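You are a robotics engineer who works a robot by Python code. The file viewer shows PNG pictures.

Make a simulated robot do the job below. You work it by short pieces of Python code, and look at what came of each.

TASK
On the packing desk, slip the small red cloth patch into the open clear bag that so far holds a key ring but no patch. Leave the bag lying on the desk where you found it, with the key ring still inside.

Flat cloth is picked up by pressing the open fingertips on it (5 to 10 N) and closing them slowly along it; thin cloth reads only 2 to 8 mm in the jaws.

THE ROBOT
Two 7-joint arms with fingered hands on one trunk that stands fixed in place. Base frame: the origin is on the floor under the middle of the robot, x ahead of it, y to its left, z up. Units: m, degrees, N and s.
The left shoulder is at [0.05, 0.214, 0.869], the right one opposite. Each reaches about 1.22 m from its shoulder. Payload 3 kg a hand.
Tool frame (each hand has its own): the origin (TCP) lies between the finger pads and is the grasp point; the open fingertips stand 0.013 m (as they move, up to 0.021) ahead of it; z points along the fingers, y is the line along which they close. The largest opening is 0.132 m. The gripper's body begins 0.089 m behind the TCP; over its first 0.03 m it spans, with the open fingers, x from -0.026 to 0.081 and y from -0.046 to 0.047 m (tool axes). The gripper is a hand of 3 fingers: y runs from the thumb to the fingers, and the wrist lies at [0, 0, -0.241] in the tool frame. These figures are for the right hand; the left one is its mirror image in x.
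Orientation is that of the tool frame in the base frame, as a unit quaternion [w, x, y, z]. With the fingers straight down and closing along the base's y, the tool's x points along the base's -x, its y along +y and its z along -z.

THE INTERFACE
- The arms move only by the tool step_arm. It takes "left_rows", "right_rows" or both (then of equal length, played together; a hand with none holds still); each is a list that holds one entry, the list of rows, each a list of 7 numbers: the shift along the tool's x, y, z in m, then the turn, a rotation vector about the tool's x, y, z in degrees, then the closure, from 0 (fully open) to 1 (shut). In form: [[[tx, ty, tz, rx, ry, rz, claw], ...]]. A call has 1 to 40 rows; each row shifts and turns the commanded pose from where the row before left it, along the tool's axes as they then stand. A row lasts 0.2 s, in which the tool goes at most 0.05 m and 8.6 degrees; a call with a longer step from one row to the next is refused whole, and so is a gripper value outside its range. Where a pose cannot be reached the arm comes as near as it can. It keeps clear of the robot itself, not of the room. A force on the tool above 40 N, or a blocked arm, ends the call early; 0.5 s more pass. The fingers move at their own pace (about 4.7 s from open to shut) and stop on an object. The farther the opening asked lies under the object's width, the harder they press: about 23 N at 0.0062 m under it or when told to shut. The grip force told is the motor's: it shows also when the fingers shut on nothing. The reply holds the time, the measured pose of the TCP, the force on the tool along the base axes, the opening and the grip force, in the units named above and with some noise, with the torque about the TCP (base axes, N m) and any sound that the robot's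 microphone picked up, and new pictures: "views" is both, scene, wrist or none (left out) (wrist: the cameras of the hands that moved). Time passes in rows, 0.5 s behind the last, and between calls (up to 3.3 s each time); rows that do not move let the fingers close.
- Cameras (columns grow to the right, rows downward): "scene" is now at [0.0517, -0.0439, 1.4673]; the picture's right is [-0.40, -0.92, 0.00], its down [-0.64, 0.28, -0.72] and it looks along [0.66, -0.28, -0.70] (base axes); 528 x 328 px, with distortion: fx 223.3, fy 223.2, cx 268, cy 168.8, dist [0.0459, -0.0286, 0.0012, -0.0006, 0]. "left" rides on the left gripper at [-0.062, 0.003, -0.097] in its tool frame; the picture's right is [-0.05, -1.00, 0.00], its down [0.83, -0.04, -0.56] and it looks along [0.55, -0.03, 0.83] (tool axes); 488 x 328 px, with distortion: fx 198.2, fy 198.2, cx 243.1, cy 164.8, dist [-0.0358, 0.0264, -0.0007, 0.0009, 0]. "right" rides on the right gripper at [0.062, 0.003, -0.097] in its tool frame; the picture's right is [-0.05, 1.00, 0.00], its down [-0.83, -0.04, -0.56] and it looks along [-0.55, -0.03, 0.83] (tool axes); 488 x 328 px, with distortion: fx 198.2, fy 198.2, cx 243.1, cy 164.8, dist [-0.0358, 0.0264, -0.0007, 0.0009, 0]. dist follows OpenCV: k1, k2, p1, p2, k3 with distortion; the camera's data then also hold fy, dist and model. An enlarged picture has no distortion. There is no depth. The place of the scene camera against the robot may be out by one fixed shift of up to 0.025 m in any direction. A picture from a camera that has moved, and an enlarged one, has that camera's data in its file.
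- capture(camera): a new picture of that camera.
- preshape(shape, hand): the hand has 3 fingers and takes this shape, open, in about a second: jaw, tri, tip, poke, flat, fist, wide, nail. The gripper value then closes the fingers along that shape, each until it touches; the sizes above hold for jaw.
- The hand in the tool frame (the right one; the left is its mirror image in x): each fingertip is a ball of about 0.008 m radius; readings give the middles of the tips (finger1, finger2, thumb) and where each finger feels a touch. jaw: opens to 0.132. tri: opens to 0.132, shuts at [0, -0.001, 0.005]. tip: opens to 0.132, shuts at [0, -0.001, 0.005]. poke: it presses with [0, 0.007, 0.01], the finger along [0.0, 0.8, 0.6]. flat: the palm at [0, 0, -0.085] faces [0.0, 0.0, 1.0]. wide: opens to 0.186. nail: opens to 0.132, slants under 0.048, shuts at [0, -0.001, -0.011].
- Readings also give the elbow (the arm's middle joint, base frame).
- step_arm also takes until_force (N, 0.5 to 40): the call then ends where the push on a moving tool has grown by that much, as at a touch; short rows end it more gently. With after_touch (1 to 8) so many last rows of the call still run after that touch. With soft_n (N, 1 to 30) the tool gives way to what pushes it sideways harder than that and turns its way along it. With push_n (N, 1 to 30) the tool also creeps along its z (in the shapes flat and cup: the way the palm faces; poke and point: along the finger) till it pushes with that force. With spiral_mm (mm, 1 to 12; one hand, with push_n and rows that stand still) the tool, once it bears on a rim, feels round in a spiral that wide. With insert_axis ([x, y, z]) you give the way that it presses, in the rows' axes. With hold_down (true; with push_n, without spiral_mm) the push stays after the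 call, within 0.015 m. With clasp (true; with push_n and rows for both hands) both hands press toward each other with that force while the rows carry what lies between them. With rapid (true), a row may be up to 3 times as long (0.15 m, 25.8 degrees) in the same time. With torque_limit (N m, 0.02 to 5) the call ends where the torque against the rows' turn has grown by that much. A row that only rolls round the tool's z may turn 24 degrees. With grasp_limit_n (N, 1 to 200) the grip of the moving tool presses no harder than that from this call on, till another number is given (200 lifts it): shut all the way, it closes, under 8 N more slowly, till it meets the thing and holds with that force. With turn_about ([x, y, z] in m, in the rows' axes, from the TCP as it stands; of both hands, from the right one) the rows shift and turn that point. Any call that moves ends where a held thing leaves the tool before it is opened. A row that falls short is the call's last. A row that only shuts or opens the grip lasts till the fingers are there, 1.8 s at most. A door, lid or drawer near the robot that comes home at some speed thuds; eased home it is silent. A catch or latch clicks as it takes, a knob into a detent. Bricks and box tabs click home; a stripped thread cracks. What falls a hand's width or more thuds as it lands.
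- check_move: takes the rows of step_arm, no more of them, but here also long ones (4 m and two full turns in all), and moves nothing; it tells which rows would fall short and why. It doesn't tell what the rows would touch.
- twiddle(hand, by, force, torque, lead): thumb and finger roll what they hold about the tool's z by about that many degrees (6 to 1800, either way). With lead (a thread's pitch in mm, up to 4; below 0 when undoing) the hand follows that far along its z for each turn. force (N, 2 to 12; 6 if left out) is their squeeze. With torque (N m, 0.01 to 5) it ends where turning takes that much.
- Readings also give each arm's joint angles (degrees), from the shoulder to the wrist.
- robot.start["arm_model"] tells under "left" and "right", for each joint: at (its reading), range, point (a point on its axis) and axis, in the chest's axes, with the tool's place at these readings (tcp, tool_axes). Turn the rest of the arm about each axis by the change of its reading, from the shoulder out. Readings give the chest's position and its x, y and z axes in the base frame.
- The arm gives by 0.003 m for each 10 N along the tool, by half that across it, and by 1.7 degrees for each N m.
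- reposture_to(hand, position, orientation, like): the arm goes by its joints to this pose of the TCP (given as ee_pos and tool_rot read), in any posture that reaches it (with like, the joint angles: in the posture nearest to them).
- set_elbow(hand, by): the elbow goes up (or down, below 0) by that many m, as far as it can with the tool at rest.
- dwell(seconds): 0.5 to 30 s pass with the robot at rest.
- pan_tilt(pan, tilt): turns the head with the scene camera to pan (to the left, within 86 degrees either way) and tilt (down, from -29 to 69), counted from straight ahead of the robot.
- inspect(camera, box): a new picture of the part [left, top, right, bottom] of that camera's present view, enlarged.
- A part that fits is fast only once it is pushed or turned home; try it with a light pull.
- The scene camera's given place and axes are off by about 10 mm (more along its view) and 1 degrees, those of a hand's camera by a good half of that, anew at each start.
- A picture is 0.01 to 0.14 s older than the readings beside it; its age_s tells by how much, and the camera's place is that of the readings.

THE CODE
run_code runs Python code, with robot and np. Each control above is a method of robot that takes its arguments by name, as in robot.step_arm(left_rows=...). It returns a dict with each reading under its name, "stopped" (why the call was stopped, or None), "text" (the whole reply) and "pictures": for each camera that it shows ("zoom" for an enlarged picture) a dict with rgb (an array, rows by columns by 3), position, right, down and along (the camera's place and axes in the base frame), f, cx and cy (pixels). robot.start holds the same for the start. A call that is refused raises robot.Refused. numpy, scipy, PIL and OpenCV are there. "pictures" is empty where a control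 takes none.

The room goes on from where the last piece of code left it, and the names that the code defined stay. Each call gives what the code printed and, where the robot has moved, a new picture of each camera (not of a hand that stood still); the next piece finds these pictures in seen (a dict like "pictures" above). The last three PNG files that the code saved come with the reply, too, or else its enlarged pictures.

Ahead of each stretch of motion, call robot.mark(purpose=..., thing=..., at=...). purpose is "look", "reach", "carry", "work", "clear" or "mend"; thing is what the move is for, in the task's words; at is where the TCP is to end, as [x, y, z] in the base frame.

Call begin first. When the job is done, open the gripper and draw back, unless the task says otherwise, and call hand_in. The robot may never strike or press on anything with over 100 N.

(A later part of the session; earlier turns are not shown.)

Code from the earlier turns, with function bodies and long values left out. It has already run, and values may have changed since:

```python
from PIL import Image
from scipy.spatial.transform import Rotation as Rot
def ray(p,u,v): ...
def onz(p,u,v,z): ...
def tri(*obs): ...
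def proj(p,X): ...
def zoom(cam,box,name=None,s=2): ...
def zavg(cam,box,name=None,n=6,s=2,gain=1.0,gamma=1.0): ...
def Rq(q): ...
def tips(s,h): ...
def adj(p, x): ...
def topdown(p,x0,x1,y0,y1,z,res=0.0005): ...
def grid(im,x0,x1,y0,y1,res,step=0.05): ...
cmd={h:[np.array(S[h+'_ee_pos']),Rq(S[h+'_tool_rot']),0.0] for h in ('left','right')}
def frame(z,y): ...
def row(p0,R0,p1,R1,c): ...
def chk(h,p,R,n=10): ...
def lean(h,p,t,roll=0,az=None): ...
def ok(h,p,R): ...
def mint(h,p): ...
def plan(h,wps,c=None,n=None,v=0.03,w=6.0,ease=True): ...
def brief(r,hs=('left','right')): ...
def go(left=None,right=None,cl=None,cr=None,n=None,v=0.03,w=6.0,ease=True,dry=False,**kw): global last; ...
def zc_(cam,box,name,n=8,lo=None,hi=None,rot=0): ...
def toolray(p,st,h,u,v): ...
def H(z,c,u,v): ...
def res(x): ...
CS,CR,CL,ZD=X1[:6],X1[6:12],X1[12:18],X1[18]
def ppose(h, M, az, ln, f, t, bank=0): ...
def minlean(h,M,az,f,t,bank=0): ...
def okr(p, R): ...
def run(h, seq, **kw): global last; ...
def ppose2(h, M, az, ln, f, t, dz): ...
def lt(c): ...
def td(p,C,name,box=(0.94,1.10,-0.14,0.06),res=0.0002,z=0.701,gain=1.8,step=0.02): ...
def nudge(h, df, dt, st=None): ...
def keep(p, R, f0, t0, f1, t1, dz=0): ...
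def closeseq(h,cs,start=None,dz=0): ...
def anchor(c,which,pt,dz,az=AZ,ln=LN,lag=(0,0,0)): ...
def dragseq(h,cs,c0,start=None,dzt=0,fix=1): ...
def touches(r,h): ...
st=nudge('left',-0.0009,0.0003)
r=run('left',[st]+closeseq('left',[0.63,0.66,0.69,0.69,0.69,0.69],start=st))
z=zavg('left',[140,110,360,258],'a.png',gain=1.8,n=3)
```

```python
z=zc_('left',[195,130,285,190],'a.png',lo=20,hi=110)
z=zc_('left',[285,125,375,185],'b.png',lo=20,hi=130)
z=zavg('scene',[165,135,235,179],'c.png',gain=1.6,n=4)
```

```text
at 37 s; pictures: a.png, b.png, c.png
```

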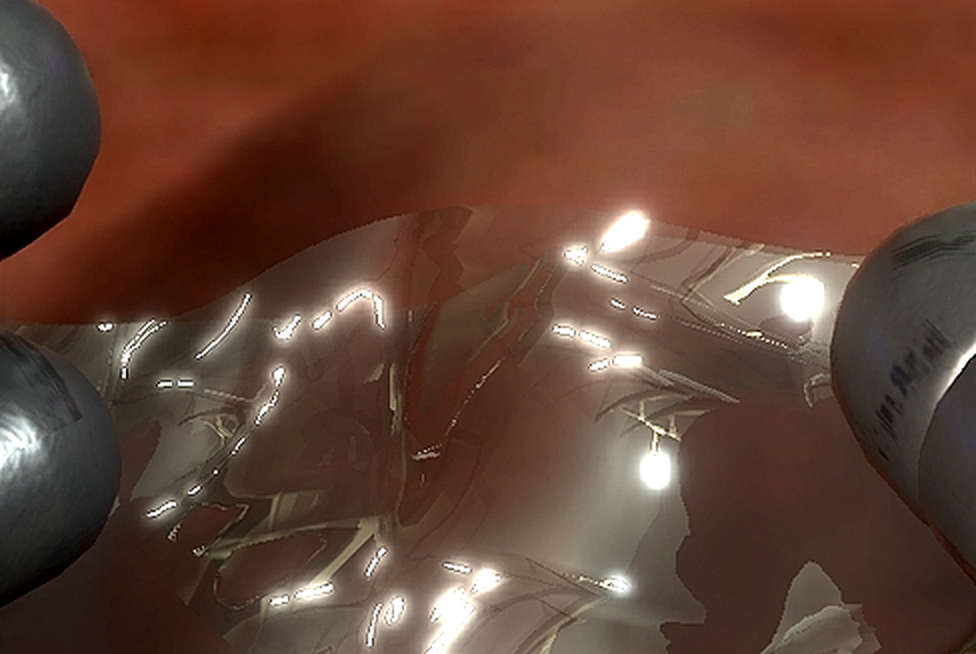

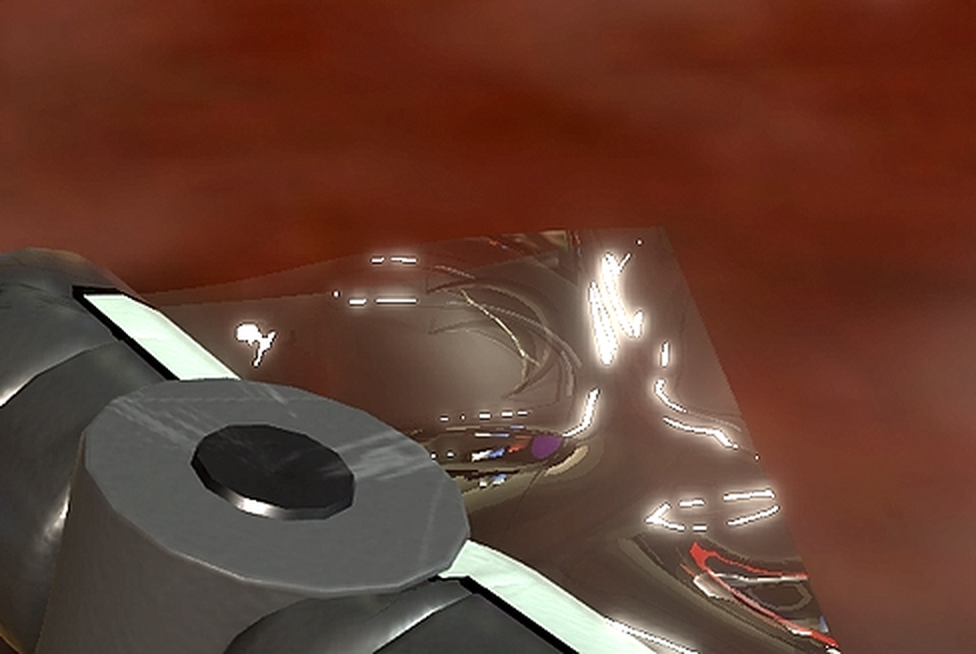

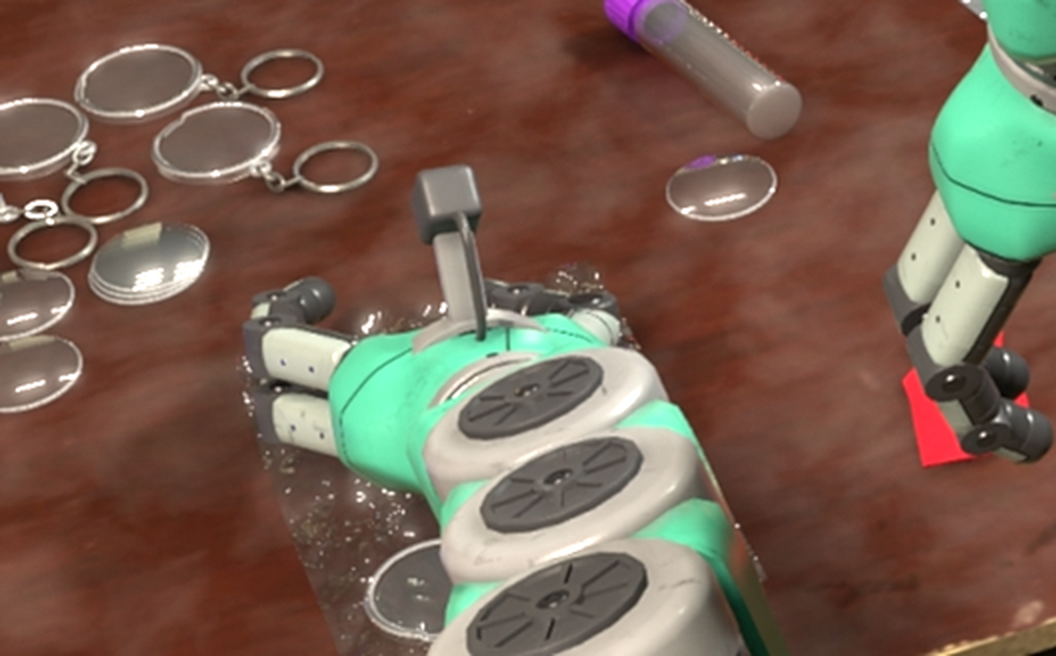

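```python
st=nudge('left',-0.0006,-0.0016)
r=run('left',[st,st]+closeseq('left',[0.72,0.75,0.75,0.75,0.75],start=st))
print(r['left_torque'],cmd['left'][0]);touches(r,'left')
z=zavg('left',[90,100,400,310],n=3);td(z,CL,'b.png')
z=zc_('left',[180,105,370,232],'a.png',lo=20,hi=120)
```

```text
t 38.4 stopped: None
left [1.0267, -0.0454, 0.7162] F [-1.8, -0.6, 7.7] w 0.0165 ff 1.1 J [-40.3, 37.5, 10.7, -1.5, -68.3, 8.9, 161.5]
  tips [[-0.0122, 0.0133, 0.0051], [0.0119, 0.0152, 0.0045], [-0.0001, -0.0153, 0.0028]] 
  world [[1.0347, -0.0338, 0.7286], [1.0254, -0.0278, 0.7071], [1.0306, -0.0599, 0.712]]
  left_mean force : [-1.42, 1.17, 7.7]
  left_touch : [None, [0.0154, 0.0139, 0.0131], None]
  right_mean force : [-0.07, -0.04, 0.26]
  left joints allow a turn about the tool's z of : [350.0, -10.0]
[0.14, 0.02, 0.06] [ 1.027  -0.044   0.7142]
touch 1 [ 0.0035 -0.0013  0.0086] world [ 1.0323 -0.0272  0.7008]
down in tool [ 0.918  -0.2188  0.3307]
at 38 s; pictures: scene, left, b.png, a.png
```

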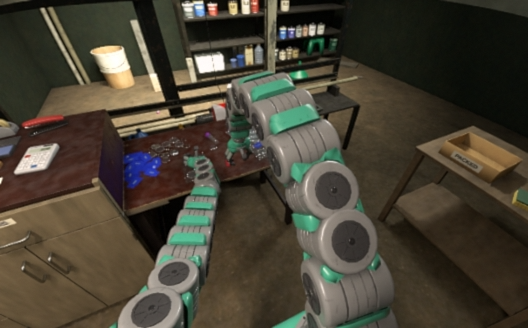

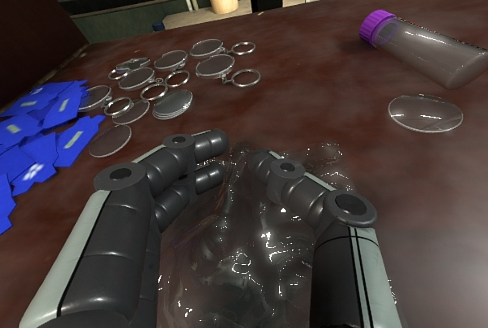

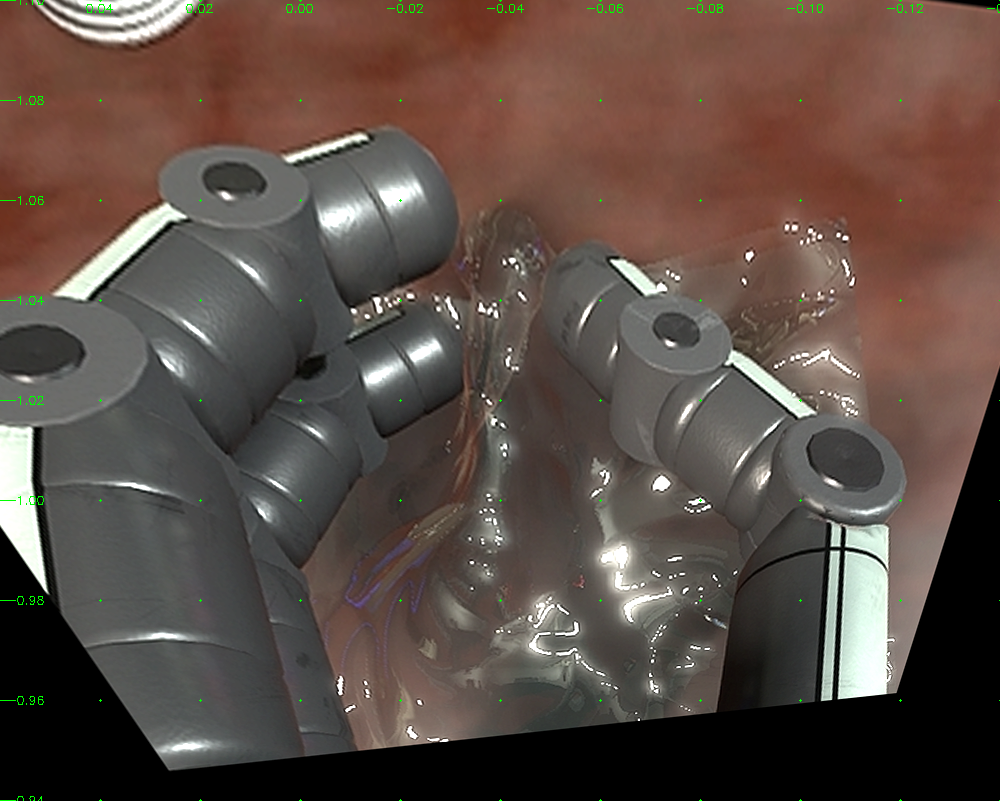

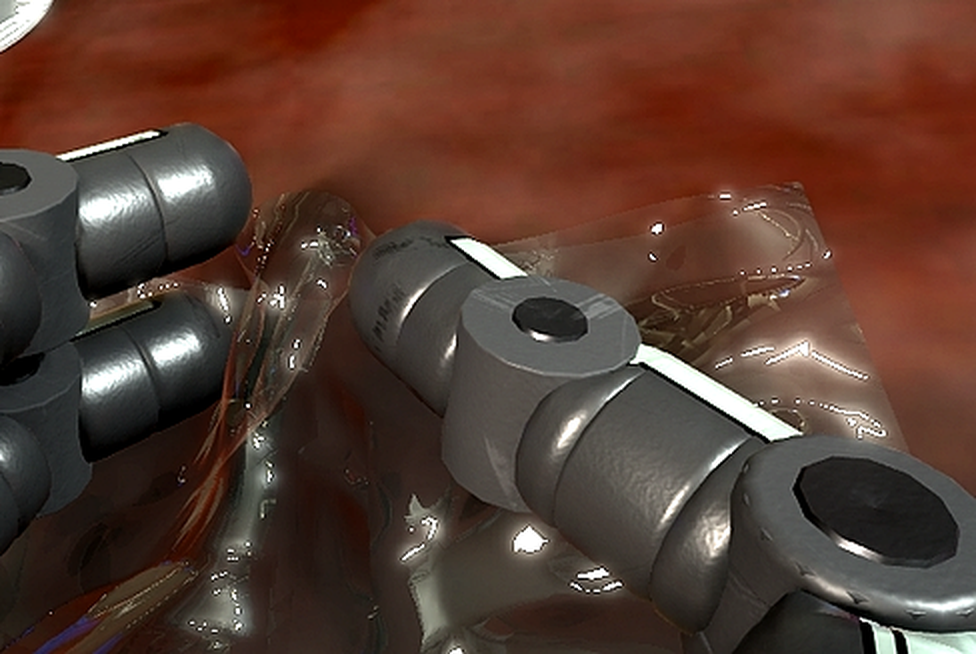

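```python
z=zc_('left',[200,128,280,182],'a.png',lo=15,hi=95,n=12)
z=zc_('left',[130,140,330,274],'b.png',lo=10,hi=100)
```

```text
at 38 s; pictures: a.png, b.png
```

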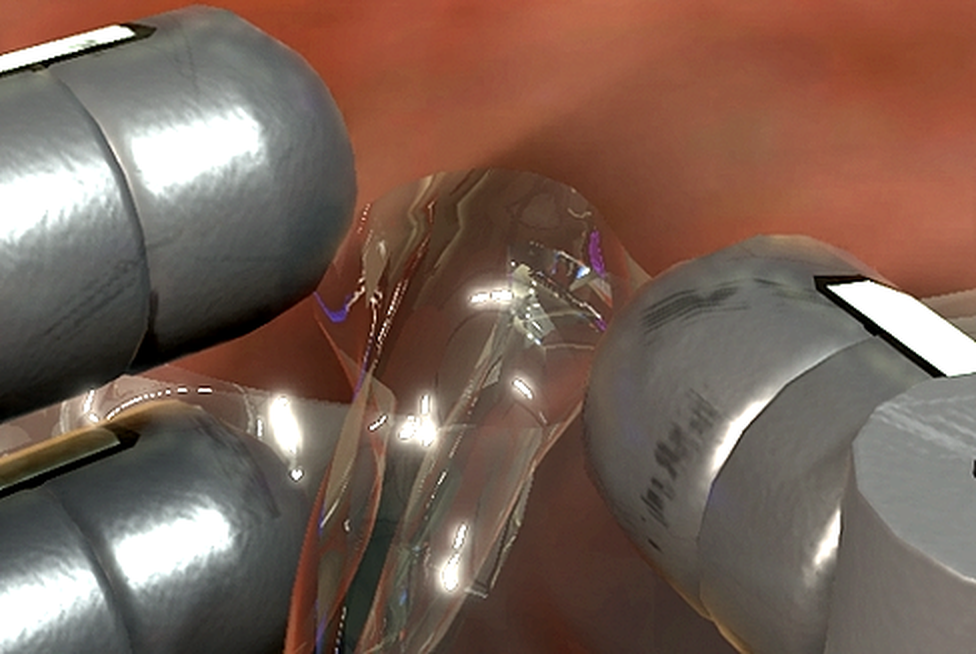

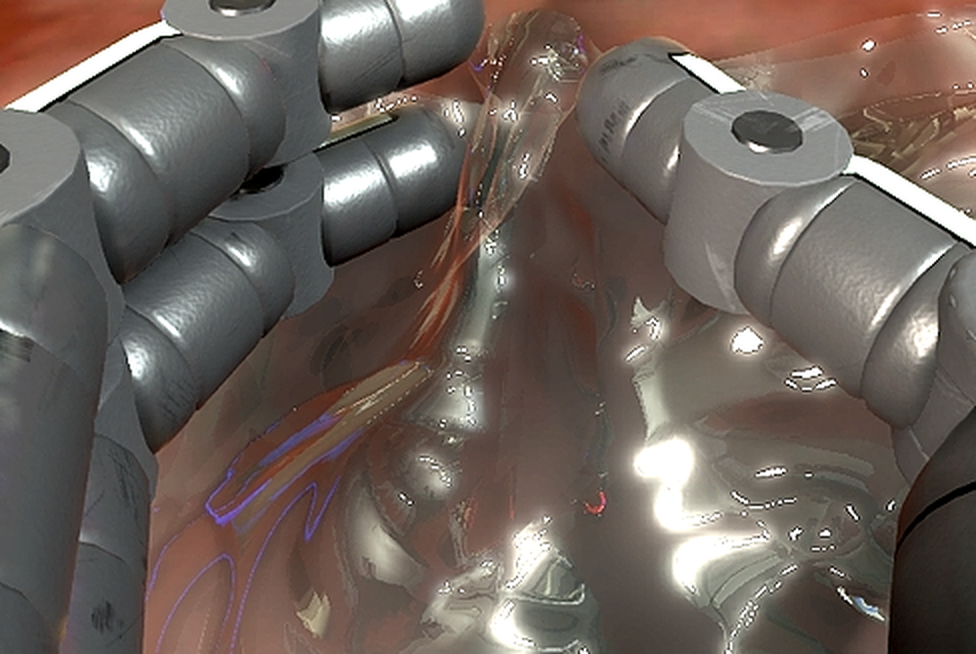

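```python
T=np.array(last['left_fingertips']);p,R,_=cmd['left']
seq=[]
for c,fr in [(0.91,0.3),(0.95,0.6),(1,0.9),(1,1),(1,1),(1,1),(1,1),(1,1)]:
    R1=R*Rot.from_euler('z',9*fr,degrees=True)
    f1=T[1]-[0,0.008*fr,0];t1=T[2]+[0,0.007*fr,0]
    p1=p+R.apply((T[1]+T[2])/2)-R1.apply((f1+t1)/2)
    p1[2]+=(p+R.apply(T[1]))[2]+0.001*fr-(p1+R1.apply(f1))[2]
    seq.append((p1,R1,c))
print(p1+R1.apply([f1,t1]),R1.inv().apply([0,0,-1]))
r=run('left',seq)
print(r['left_torque'],cmd['left'][0]);touches(r,'left')
z=zc_('left',[180,105,330,205],'a.png',lo=15,hi=110)
```

```text
[[ 1.0266 -0.0332  0.706 ]
 [ 1.0299 -0.0517  0.7115]] [ 0.8707 -0.3556  0.3398]
t 40.2 stopped: None
left [1.0264, -0.0451, 0.7165] F [-0.9, -0.2, 5.5] w 0.0029 ff 22.8 J [-39.8, 36.8, 10.4, -0.6, -71.8, 8.7, 155.7]
  tips [[-0.0117, 0.0034, 0.002], [0.0118, 0.0072, 0.004], [-0.0004, -0.0013, -0.0005]] 
  world [[1.0325, -0.0454, 0.7272], [1.0256, -0.0339, 0.7074], [1.0261, -0.0465, 0.7166]]
  left_mean force : [-1.3, 0.39, 5.69]
  left_touch : [None, [0.0162, 0.0054, 0.0128], None]
  right_mean force : [0.01, -0.17, -0.08]
  left joints allow a turn about the tool's z of : [340.0, -20.0]
[0.07, 0.01, 0.04] [ 1.0271 -0.0444  0.7153]
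touch 1 [ 0.0044 -0.0018  0.0088] world [ 1.0321 -0.0329  0.7   ]
down in tool [ 0.8704 -0.3571  0.339 ]
at 40 s; pictures: scene, left, a.png
```

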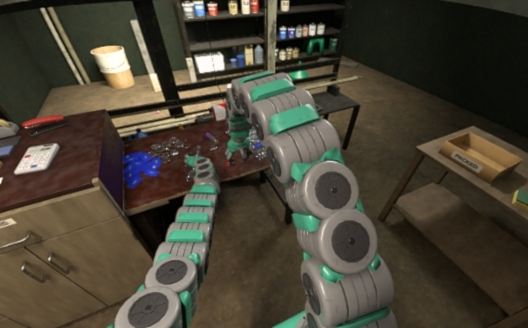

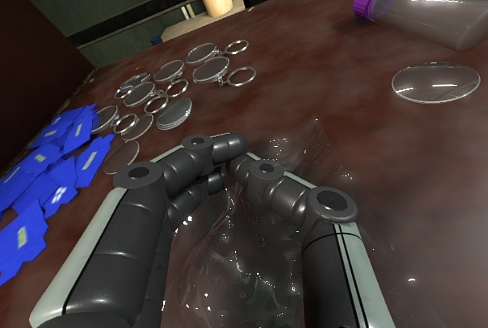

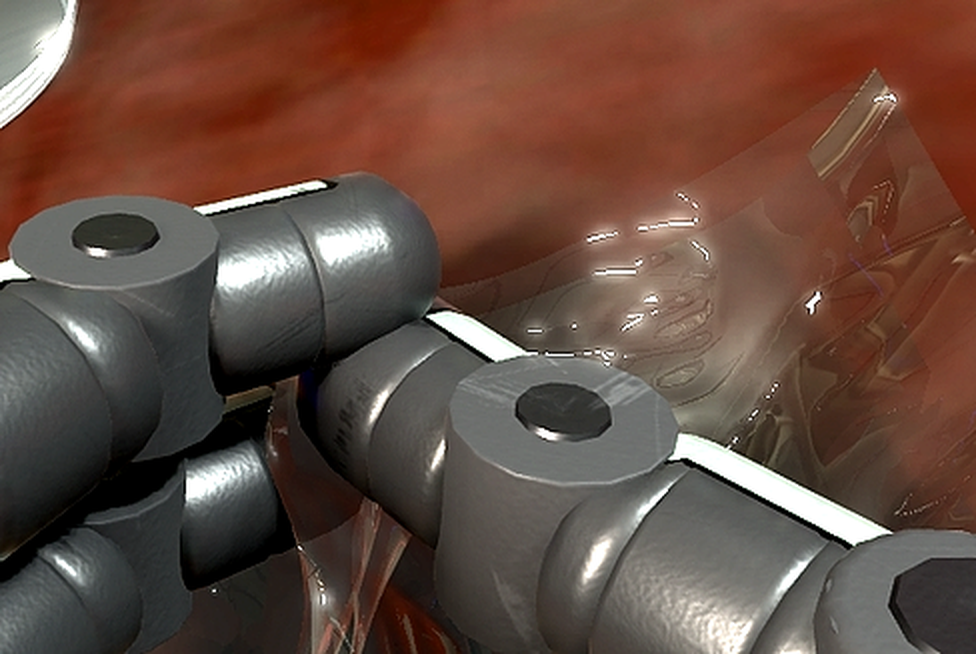

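```python
GR0=[cmd['left'][0].copy(),cmd['left'][1]]
p=GR0[0]+[-0.004,0,0.04]
robot.mark(purpose='work',thing='top lip of the open clear bag',at=[float(v) for v in p])
r=go(left=[(p,GR0[1])],v=0.007)
touches(r,'left')
z=zc_('left',[100,90,400,290],'a.png',lo=10,hi=130)
z=zavg('scene',[165,130,245,180],'c.png',gain=1.6,n=4)
```

```text
t 42.3 stopped: None
left [1.0232, -0.0445, 0.7548] F [-0.5, -0.1, -0.1] w 0.0 ff 10.1 J [-45.7, 35.0, 14.5, 1.0, -71.6, 7.9, 154.9]
  tips [[-0.0124, 0.0031, 0.0033], [0.0125, 0.007, 0.0048], [-0.0005, -0.003, 0.0012]] 
  world [[1.0308, -0.0451, 0.7656], [1.0229, -0.0332, 0.7448], [1.0246, -0.0473, 0.7538]]
  left joints allow a turn about the tool's z of : [350.0, -30.0]
down in tool [ 0.872  -0.3543  0.3378]
at 42 s; pictures: scene, left, a.png, c.png
```

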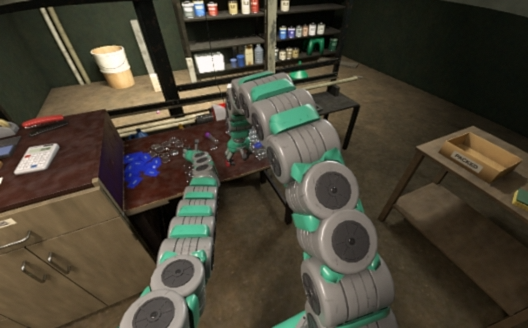

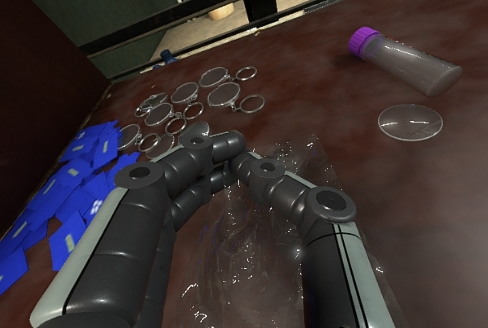

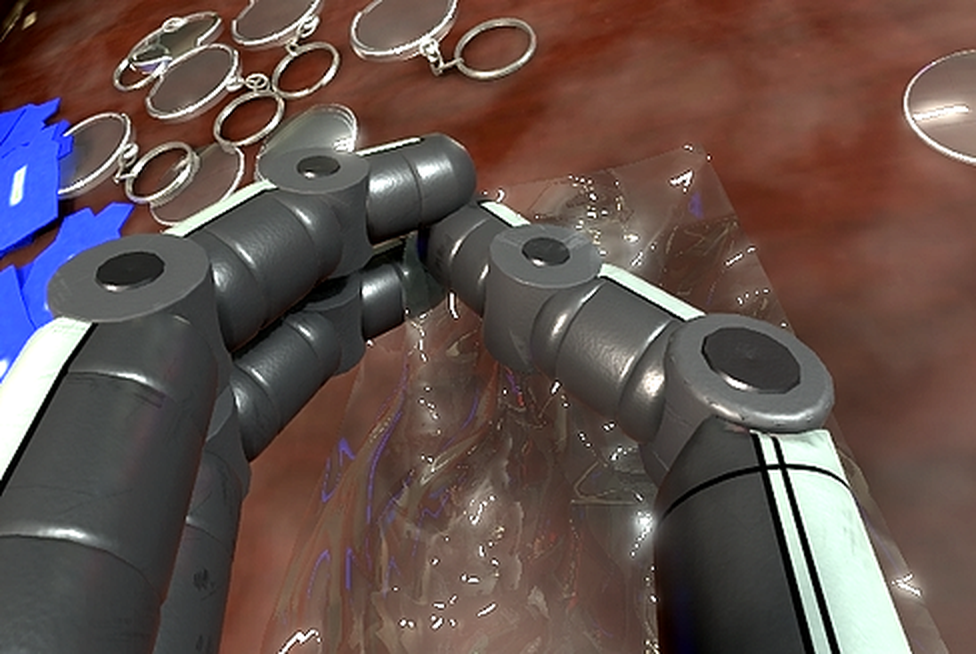

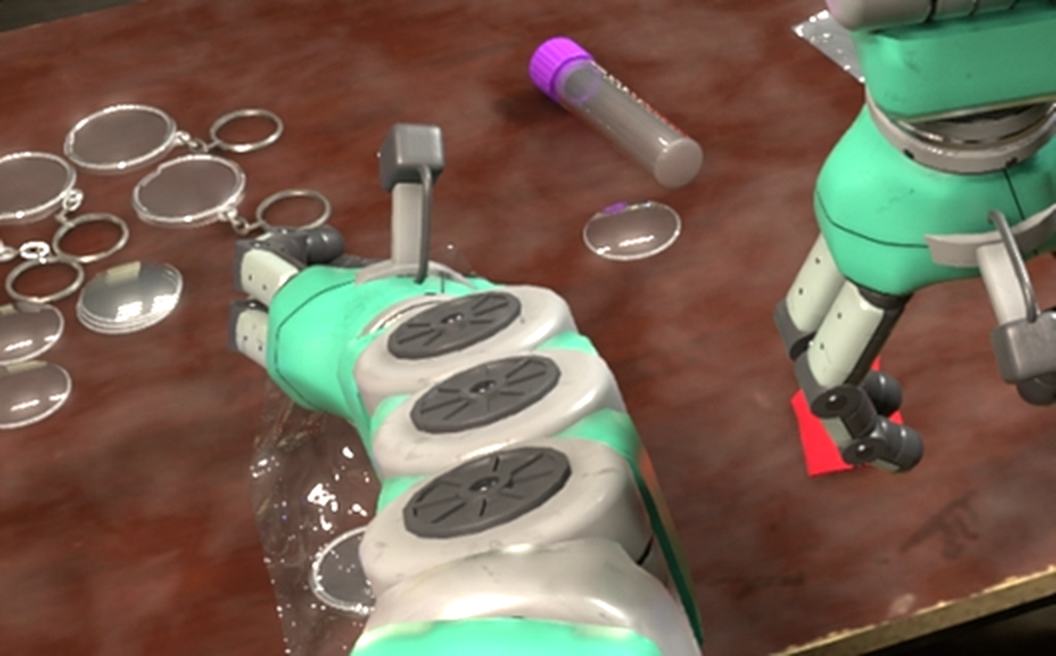

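```python
Rz=lambda a:Rot.from_euler('z',a,degrees=True)
K=np.array([0.90,-0.05,0]);GR1=[cmd['left'][0].copy(),cmd['left'][1]]
def swing(a,b,dz=0,dr=0):
    d=GR1[0]-K;d[:2]*=1+dr/np.linalg.norm(d[:2])
    return K+Rz(a).apply(d)+[0,0,dz],Rz(b)*GR1[1]
def chk2(L,Rr):
    out={}
    for h,wp in (('left',L),('right',Rr)):
        if wp is None: continue
        p0,R0,c=cmd[h];rows=[]
        for p,R in wp: rows.append(row(p0,R0,p,R,c));p0,R0=np.array(p),R
        out[h+'_rows']=[rows]
    return ' | '.join(l for l in robot.check_move(**out)['text'].split('\n') if 'fingertips' not in l)
def rt(c):
    w=max(0.132*(1-c),-0.002)
    return [-0.0115,w/2+0.008,0.0044],[0,-w/2-0.0088,0.004]
L1=[swing(-32*t,-38*t,0.005*t) for t in (0.25,0.5,0.75,1)]
pr,Rr,_=cmd['right']
for az in (-8,-15,-22,-28):
    MP=np.array([0.912,-0.2205,0.709])
    PR=ppose2('right',MP,az,70,*rt(0.86),0.001)
    m1=(np.array([0.80,-0.25,0.81]),lean('right',pr,35,roll=60,az=0));m2=(np.array([0.85,-0.24,0.78]),lean('right',pr,55,roll=120,az=az/2))
    print(az,chk2(L1+[L1[-1]]*4,[(pr,Rr)]*4+[m1,m2,(PR[0]+[0,0,0.02],PR[1]),PR]))
print((lean('right',pr,70,az=az).inv()*PR[1]).as_rotvec(degrees=True))
away=(np.array([0.8,-0.42,0.85]),lean('right',pr,30,az=20))
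for a,b in ((-95,-80),(-105,-80),(-105,-88),(-110,-95)):
    print(a,b,chk2([GR1]+[swing(a*t,b*t,0.01*t) for t in np.linspace(0.1,1,10)],[away]*11))
```

```text
-8 every row is in reach
-15 every row is in reach
-22 every row is in reach
-28 every row is in reach
[  0.0186  -0.1277 163.397 ]
-95 -80 every row is in reach
-105 -80 every row is in reach
-105 -88 every row is in reach
-110 -95 every row is in reach
at 42 s; pictures: scene
```

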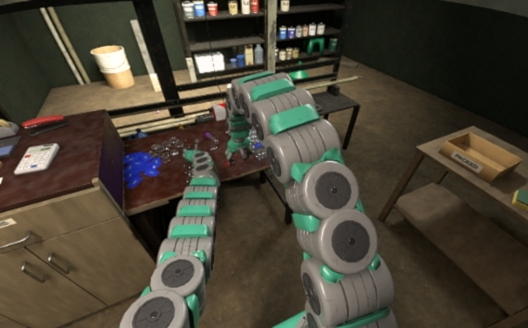

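```python
robot.mark(purpose='carry',thing='mouth of the open clear bag',at=[float(v) for v in L1[-1][0]])
r=go(left=L1,n=14)
print(r['left_elbow'])
z=zc_('left',[100,90,400,290],'a.png',lo=10,hi=130)
z=zavg('scene',[165,130,245,180],'c.png',gain=1.6,n=4)
z=zavg('right',[250,110,450,244],'b.png',gain=1.8,n=3);Image.open('b.png').rotate(180).save('b.png')
```

```text
t 45.5 stopped: None
left [1.008, -0.1114, 0.7593] F [0.6, 0.1, 0.8] w 0.0 ff 10.3 J [-42.6, 32.3, 19.0, 5.2, -75.9, -8.1, 138.1]
  tips [[-0.0115, 0.0024, 0.0048], [0.0122, 0.0067, 0.0062], [-0.0003, -0.0027, 0.0007]] 
  world [[1.0144, -0.1173, 0.7685], [1.0156, -0.1032, 0.749], [1.0071, -0.1139, 0.7584]]
  left joints allow a turn about the tool's z of : [340.0, -80.0]
[0.5462, 0.0406, 0.9643]
at 45 s; pictures: scene, left, a.png, c.png, b.png
```

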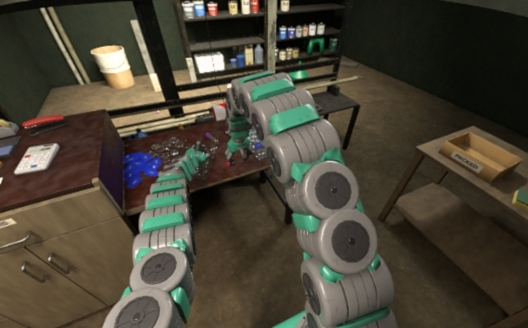

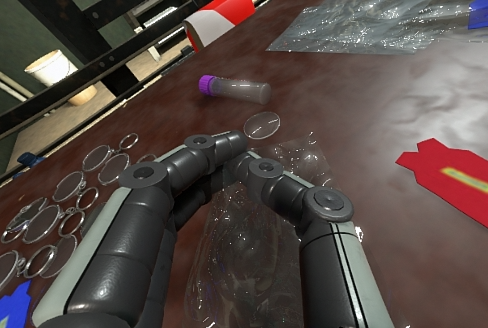

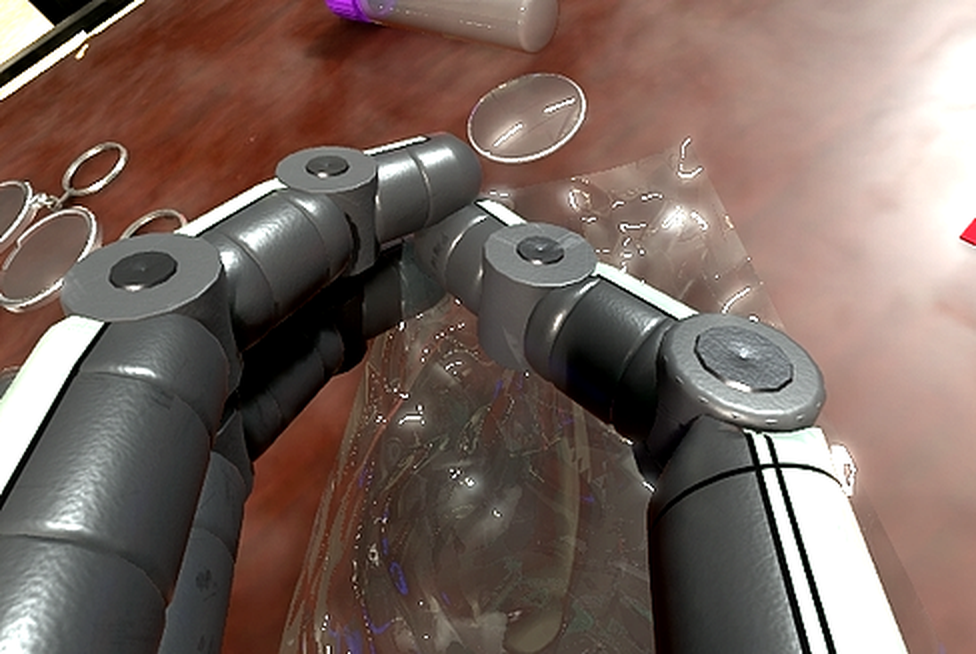

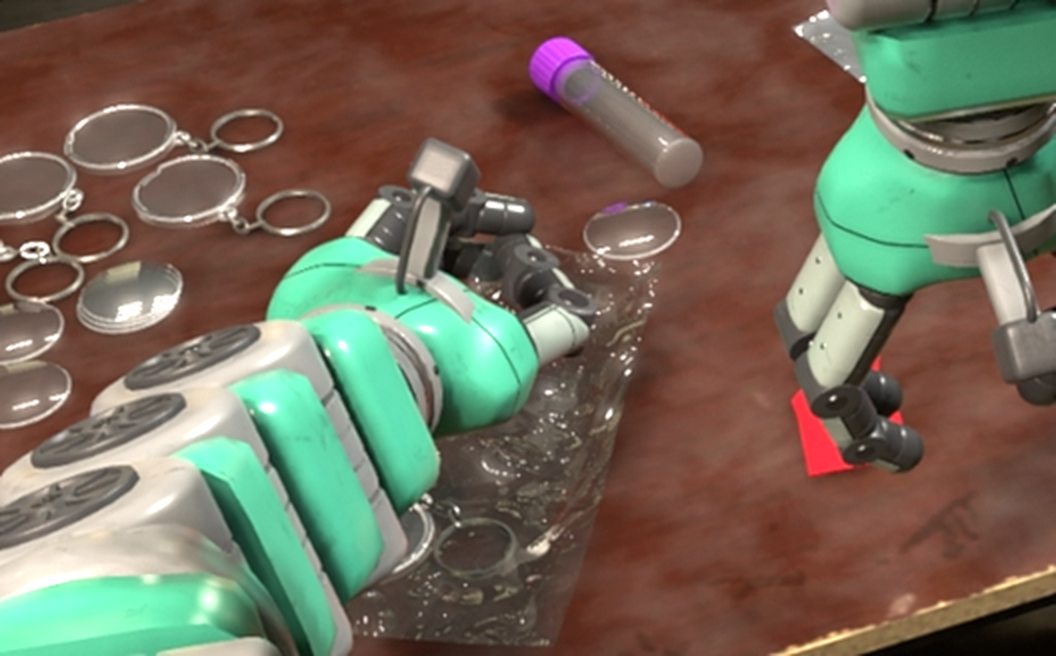

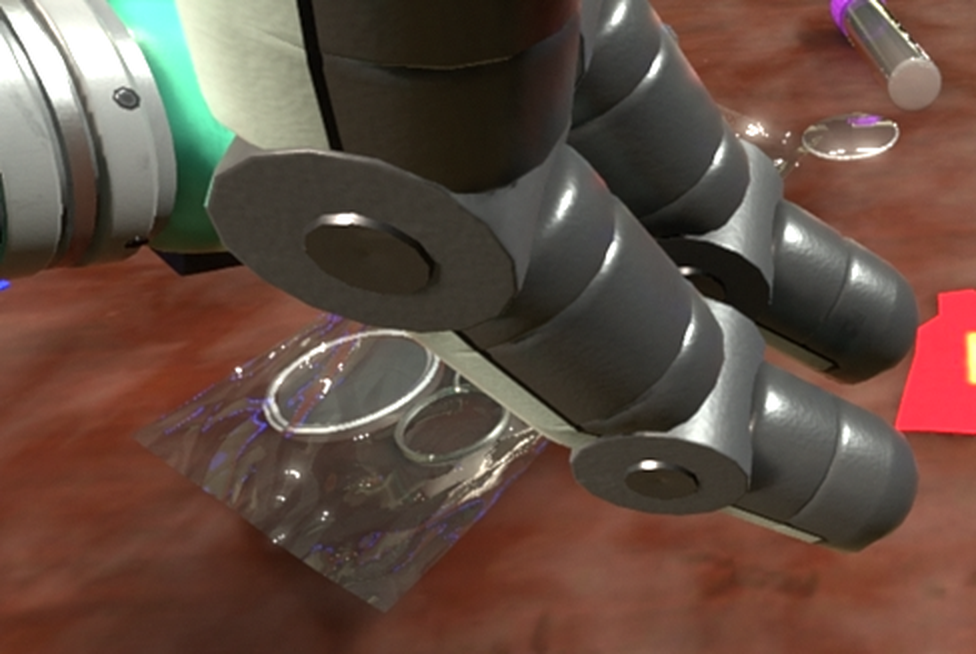

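```python
def rpath(PR,az,n=8):
    pr,Rr,_=cmd['right'];p,R=PR
    roll=(lean('right',p,70,az=az).inv()*R).as_rotvec(degrees=True)[2]
    out=[]
    for t in np.linspace(0,1,n+1)[1:-1]:
        q=pr+(p-pr)*t+np.array([-0.01,-0.06,0.02])*np.sin(np.pi*t)
        out.append((q,lean('right',q,15+55*t,roll=roll*t,az=az*t)))
    return out+[PR]
for x in (0.92,0.926):
  for az in (55,60,64,68,72,76):
    PR=ppose2('right',[x,-0.228,0.709],az,70,*rt(0.72),0.001)
    print(x,az,chk2(None,rpath(PR,az)))
for M,az in (([0.88,-0.26,0.73],75),([0.88,-0.26,0.73],82),([0.88,-0.15,0.73],75),([0.88,-0.15,0.73],82),([0.86,-0.26,0.73],88),([0.86,-0.15,0.73],88)):
    print(M,az,chk2(None,rpath(ppose2('right',M,az,68,*rt(0.9),0.001),az)))
z=zavg('left',[380,120,488,240],'a.png',gain=1.3,n=3)
```

```text
0.92 55 every row is in reach
0.92 60 every row is in reach
0.92 64 right hand would fall short: row 8 (row 8: joint 2 at its end (1 is at the shoulder); short by 0.004 m and 2.0 degrees; no clear posture reaches the last pose from here; it does with the tool turned by [10.0, -8.0, -8.0] degrees about the base axes)
0.92 68 right hand would fall short: row 8 (row 8: joint 2 at its end (1 is at the shoulder); short by 0.017 m and 9.0 degrees; no clear posture reaches the last pose from here; it does with the tool turned by [1.0, -6.0, -14.0] degrees about the base axes)
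0.92 72 right hand would fall short: row 8 (row 8: joint 2 at its end (1 is at the shoulder); short by 0.028 m and 15.0 degrees; no clear posture reaches the last pose from here; it does with the tool turned by [1.0, -6.0, -14.0] degrees about the base axes)
0.92 76 right hand would fall short: row 8 (row 8: joint 2 at its end (1 is at the shoulder); short by 0.037 m and 20.0 degrees; no clear posture reaches the last pose from here; it does with the tool turned by [2.0, -6.0, -14.0] degrees about the base axes)
0.926 55 every row is in reach
0.926 60 every row is in reach
0.926 64 right hand would fall short: row 8 (row 8: joint 2 at its end (1 is at the shoulder); short by 0.009 m and 5.0 degrees; no clear posture reaches the last pose from here; it does with the tool turned by [10.0, -8.0, -8.0] degrees about the base axes)
0.926 68 right hand would fall short: row 8 (row 8: joint 2 at its end (1 is at the shoulder); short by 0.021 m and 11.0 degrees; no clear posture reaches the last pose from here; it does with the tool turned by [1.0, -6.0, -14.0] degrees about the base axes)
0.926 72 right hand would fall short: row 8 (row 8: joint 2 at its end (1 is at the shoulder); short by 0.031 m and 17.0 degrees; no clear posture reaches the last pose from here; it does with the tool turned by [1.0, -6.0, -14.0] degrees about the base axes)
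0.926 76 right hand would fall short: row 8 (row 8: joint 2 at its end (1 is at the shoulder); short by 0.04 m and 22.0 degrees; no clear posture reaches the last pose from here; it does with the tool turned by [-9.0, -2.0, -12.0] degrees about the base axes)
[0.88, -0.26, 0.73] 75 right hand would fall short: row 8 (row 8: joint 2 at its end (1 is at the shoulder); short by 0.014 m and 8.0 degrees; no clear posture reaches the last pose from here; it does with the tool turned by [3.0, -6.0, -13.0] degrees about the base axes)
[0.88, -0.26, 0.73] 82 right hand would fall short: row 8 (row 8: joint 2 at its end (1 is at the shoulder); short by 0.029 m and 18.0 degrees; no clear posture reaches the last pose from here; it does with the tool turned by [4.0, -6.0, -13.0] degrees about the base axes)
[0.88, -0.15, 0.73] 75 every row is in reach
[0.88, -0.15, 0.73] 82 right hand would fall short: row 8 (row 8: joint 2 at its end (1 is at the shoulder); short by 0.017 m and 8.0 degrees; no clear posture reaches the last pose from here; it does with the tool turned by [4.0, -6.0, -13.0] degrees about the base axes)
[0.86, -0.26, 0.73] 88 right hand would fall short: row 8 (row 8: the arm can't take that pose from this posture; short by 0.032 m and 20.0 degrees; no clear posture reaches the last pose from here; it does with the tool turned by [-7.0, -5.0, -13.0] degrees about the base axes)
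[0.86, -0.15, 0.73] 88 right hand would fall short: row 8 (row 8: joint 2 at its end (1 is at the shoulder); short by 0.022 m and 10.0 degrees; no clear posture reaches the last pose from here; it does with the tool turned by [5.0, -5.0, -13.0] degrees about the base axes)
at 45 s; pictures: scene, a.png
```

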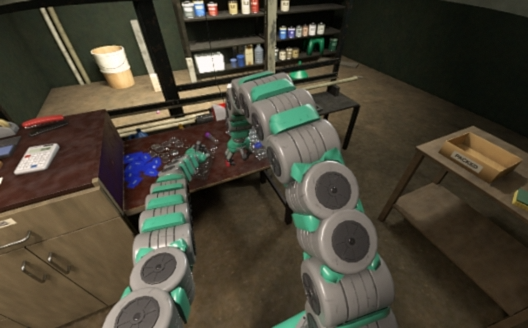

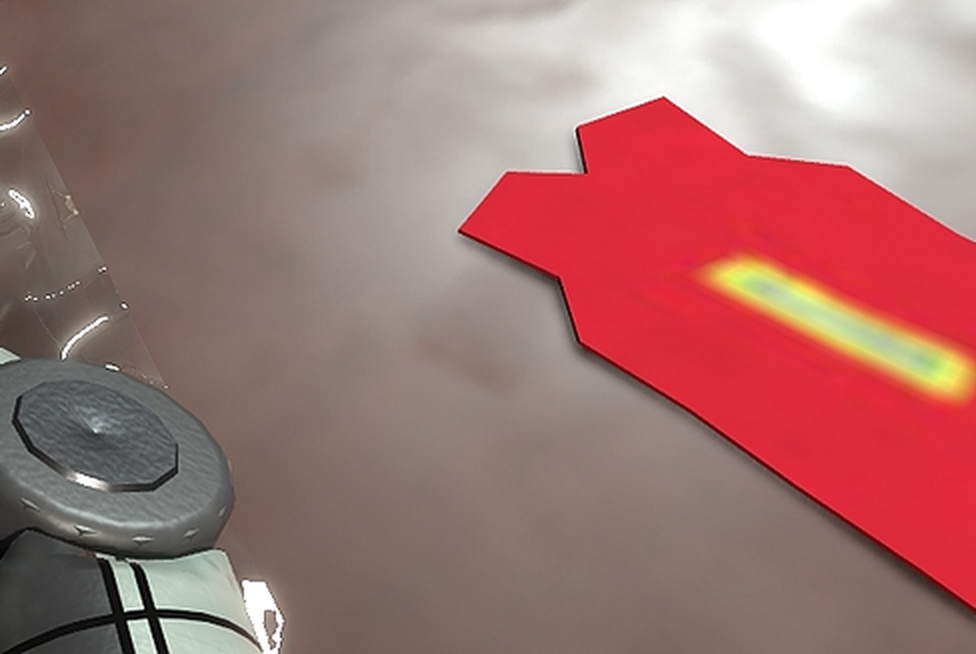

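```python
MP=np.array([0.9245,-0.2216,0.708]);AZR=56
PR=ppose2('right',MP,AZR,70,*rt(0.72),0.001)
robot.mark(purpose='reach',thing='red cloth patch',at=[float(v) for v in PR[0]])
r=go(right=rpath((PR[0]+[0,0,0.018],PR[1]),AZR),w=7.0)
print(r['right_elbow'],cmd['right'][0],(Rq(r['right_tool_rot'])*PR[1].inv()).as_rotvec(degrees=True))
z=zavg('right',[130,100,370,260],n=3);td(z,CR,'a.png',box=(0.86,1.0,-0.30,-0.14),z=0.7016,gain=1.3)
z=zavg('left',[340,90,488,240],'b.png',gain=1.3,n=3)
```

```text
t 51.2 stopped: None
right [0.9232, -0.2209, 0.7361] F [0.8, -0.1, -0.3] w 0.0369 ff 0.0 J [-0.5, 33.0, 14.7, 4.3, 77.8, 26.3, -33.7]
  tips [[0.0117, 0.0265, 0.0048], [-0.0114, 0.0265, 0.0044], [-0.0001, -0.0272, 0.0042]] 
  world [[0.9486, -0.2256, 0.75], [0.9478, -0.2348, 0.7288], [0.9022, -0.2043, 0.7297]]
  right joints allow a turn about the tool's z of : [210.0, -150.0]
[0.5625, -0.3757, 0.9494] [ 0.9228 -0.2228  0.7333] [0.0962 0.0497 0.3163]
at 51 s; pictures: scene, right, a.png, b.png
```

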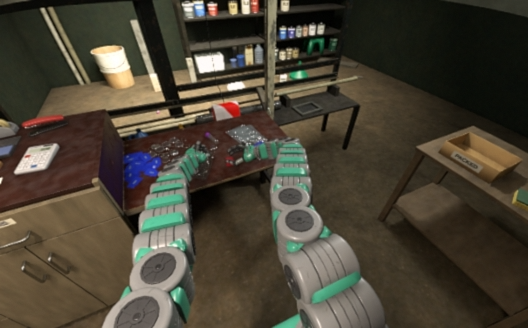

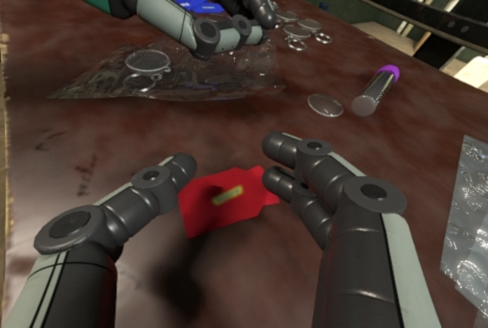

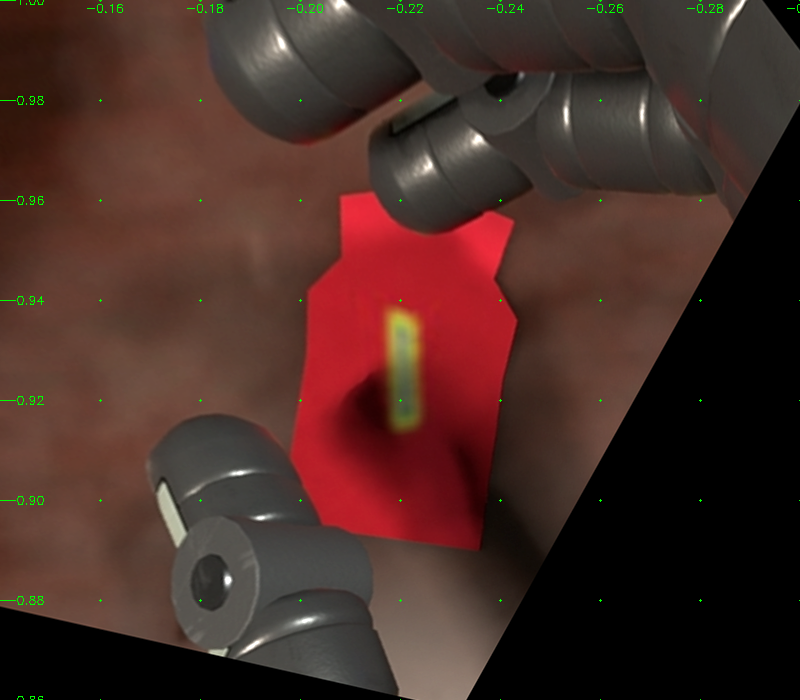

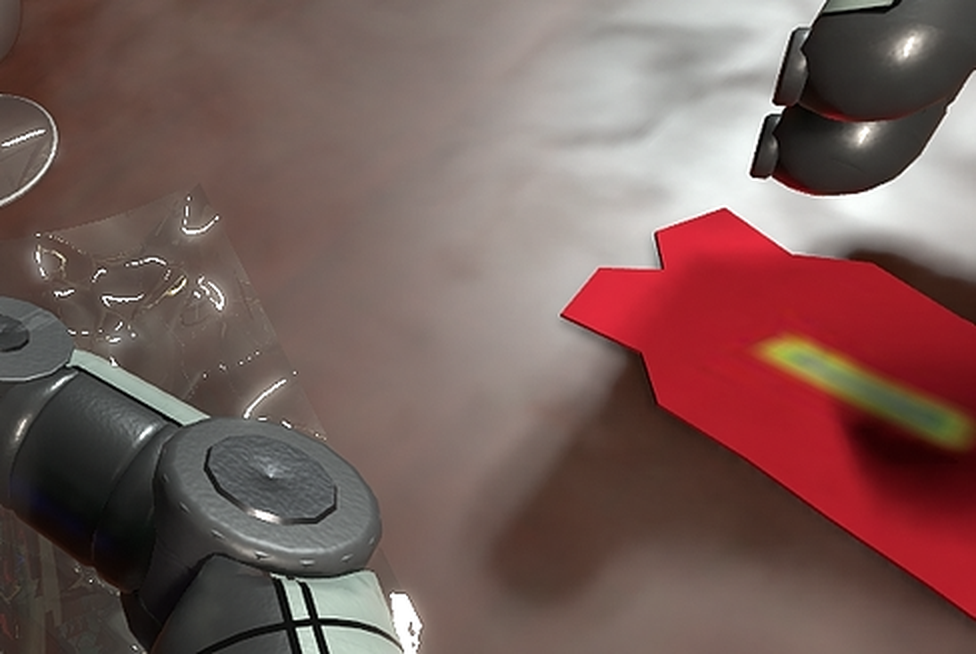

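```python
z=zc_('right',[130,0,310,120],'c.png',lo=10,hi=130)
MP=np.array([0.923,-0.2218,0.7085])
seq=[(*ppose2('right',MP+[0,0,dz],AZR,70,*rt(0.72),0.001),0.72) for dz in (0.014,0.010,0.006,0.003,0.0015,0,0,0,0)]
r=run('right',seq,until_force=12)
print(r['right_torque'],cmd['right'][0]);touches(r,'right')
z=zavg('right',[130,100,370,260],n=3);td(z,CR,'a.png',box=(0.86,1.0,-0.30,-0.14),z=0.7016,gain=1.3)
z=zavg('left',[380,105,488,225],'b.png',gain=1.3,n=3)
```

```text
t 53.1 stopped: None
right [0.9219, -0.2216, 0.7173] F [-0.3, 0.2, 0.4] w 0.0369 ff 0.0 J [4.1, 33.1, 11.5, 4.8, 78.4, 25.5, -35.9]
  tips [[0.0117, 0.0265, 0.0048], [-0.0114, 0.0265, 0.0044], [-0.0001, -0.0272, 0.0042]] 
  world [[0.9473, -0.2264, 0.7312], [0.9465, -0.2356, 0.71], [0.9009, -0.205, 0.7109]]
  left_mean force : [0.06, 0.29, 0.04]
  right_mean force : [0.29, -0.29, 0.1]
  right joints allow a turn about the tool's z of : [210.0, -140.0]
[0.02, -0.01, 0.04] [ 0.9213 -0.223   0.7158]
down in tool [-0.9231 -0.1787  0.3406]
at 53 s; pictures: scene, right, c.png, a.png, b.png
```

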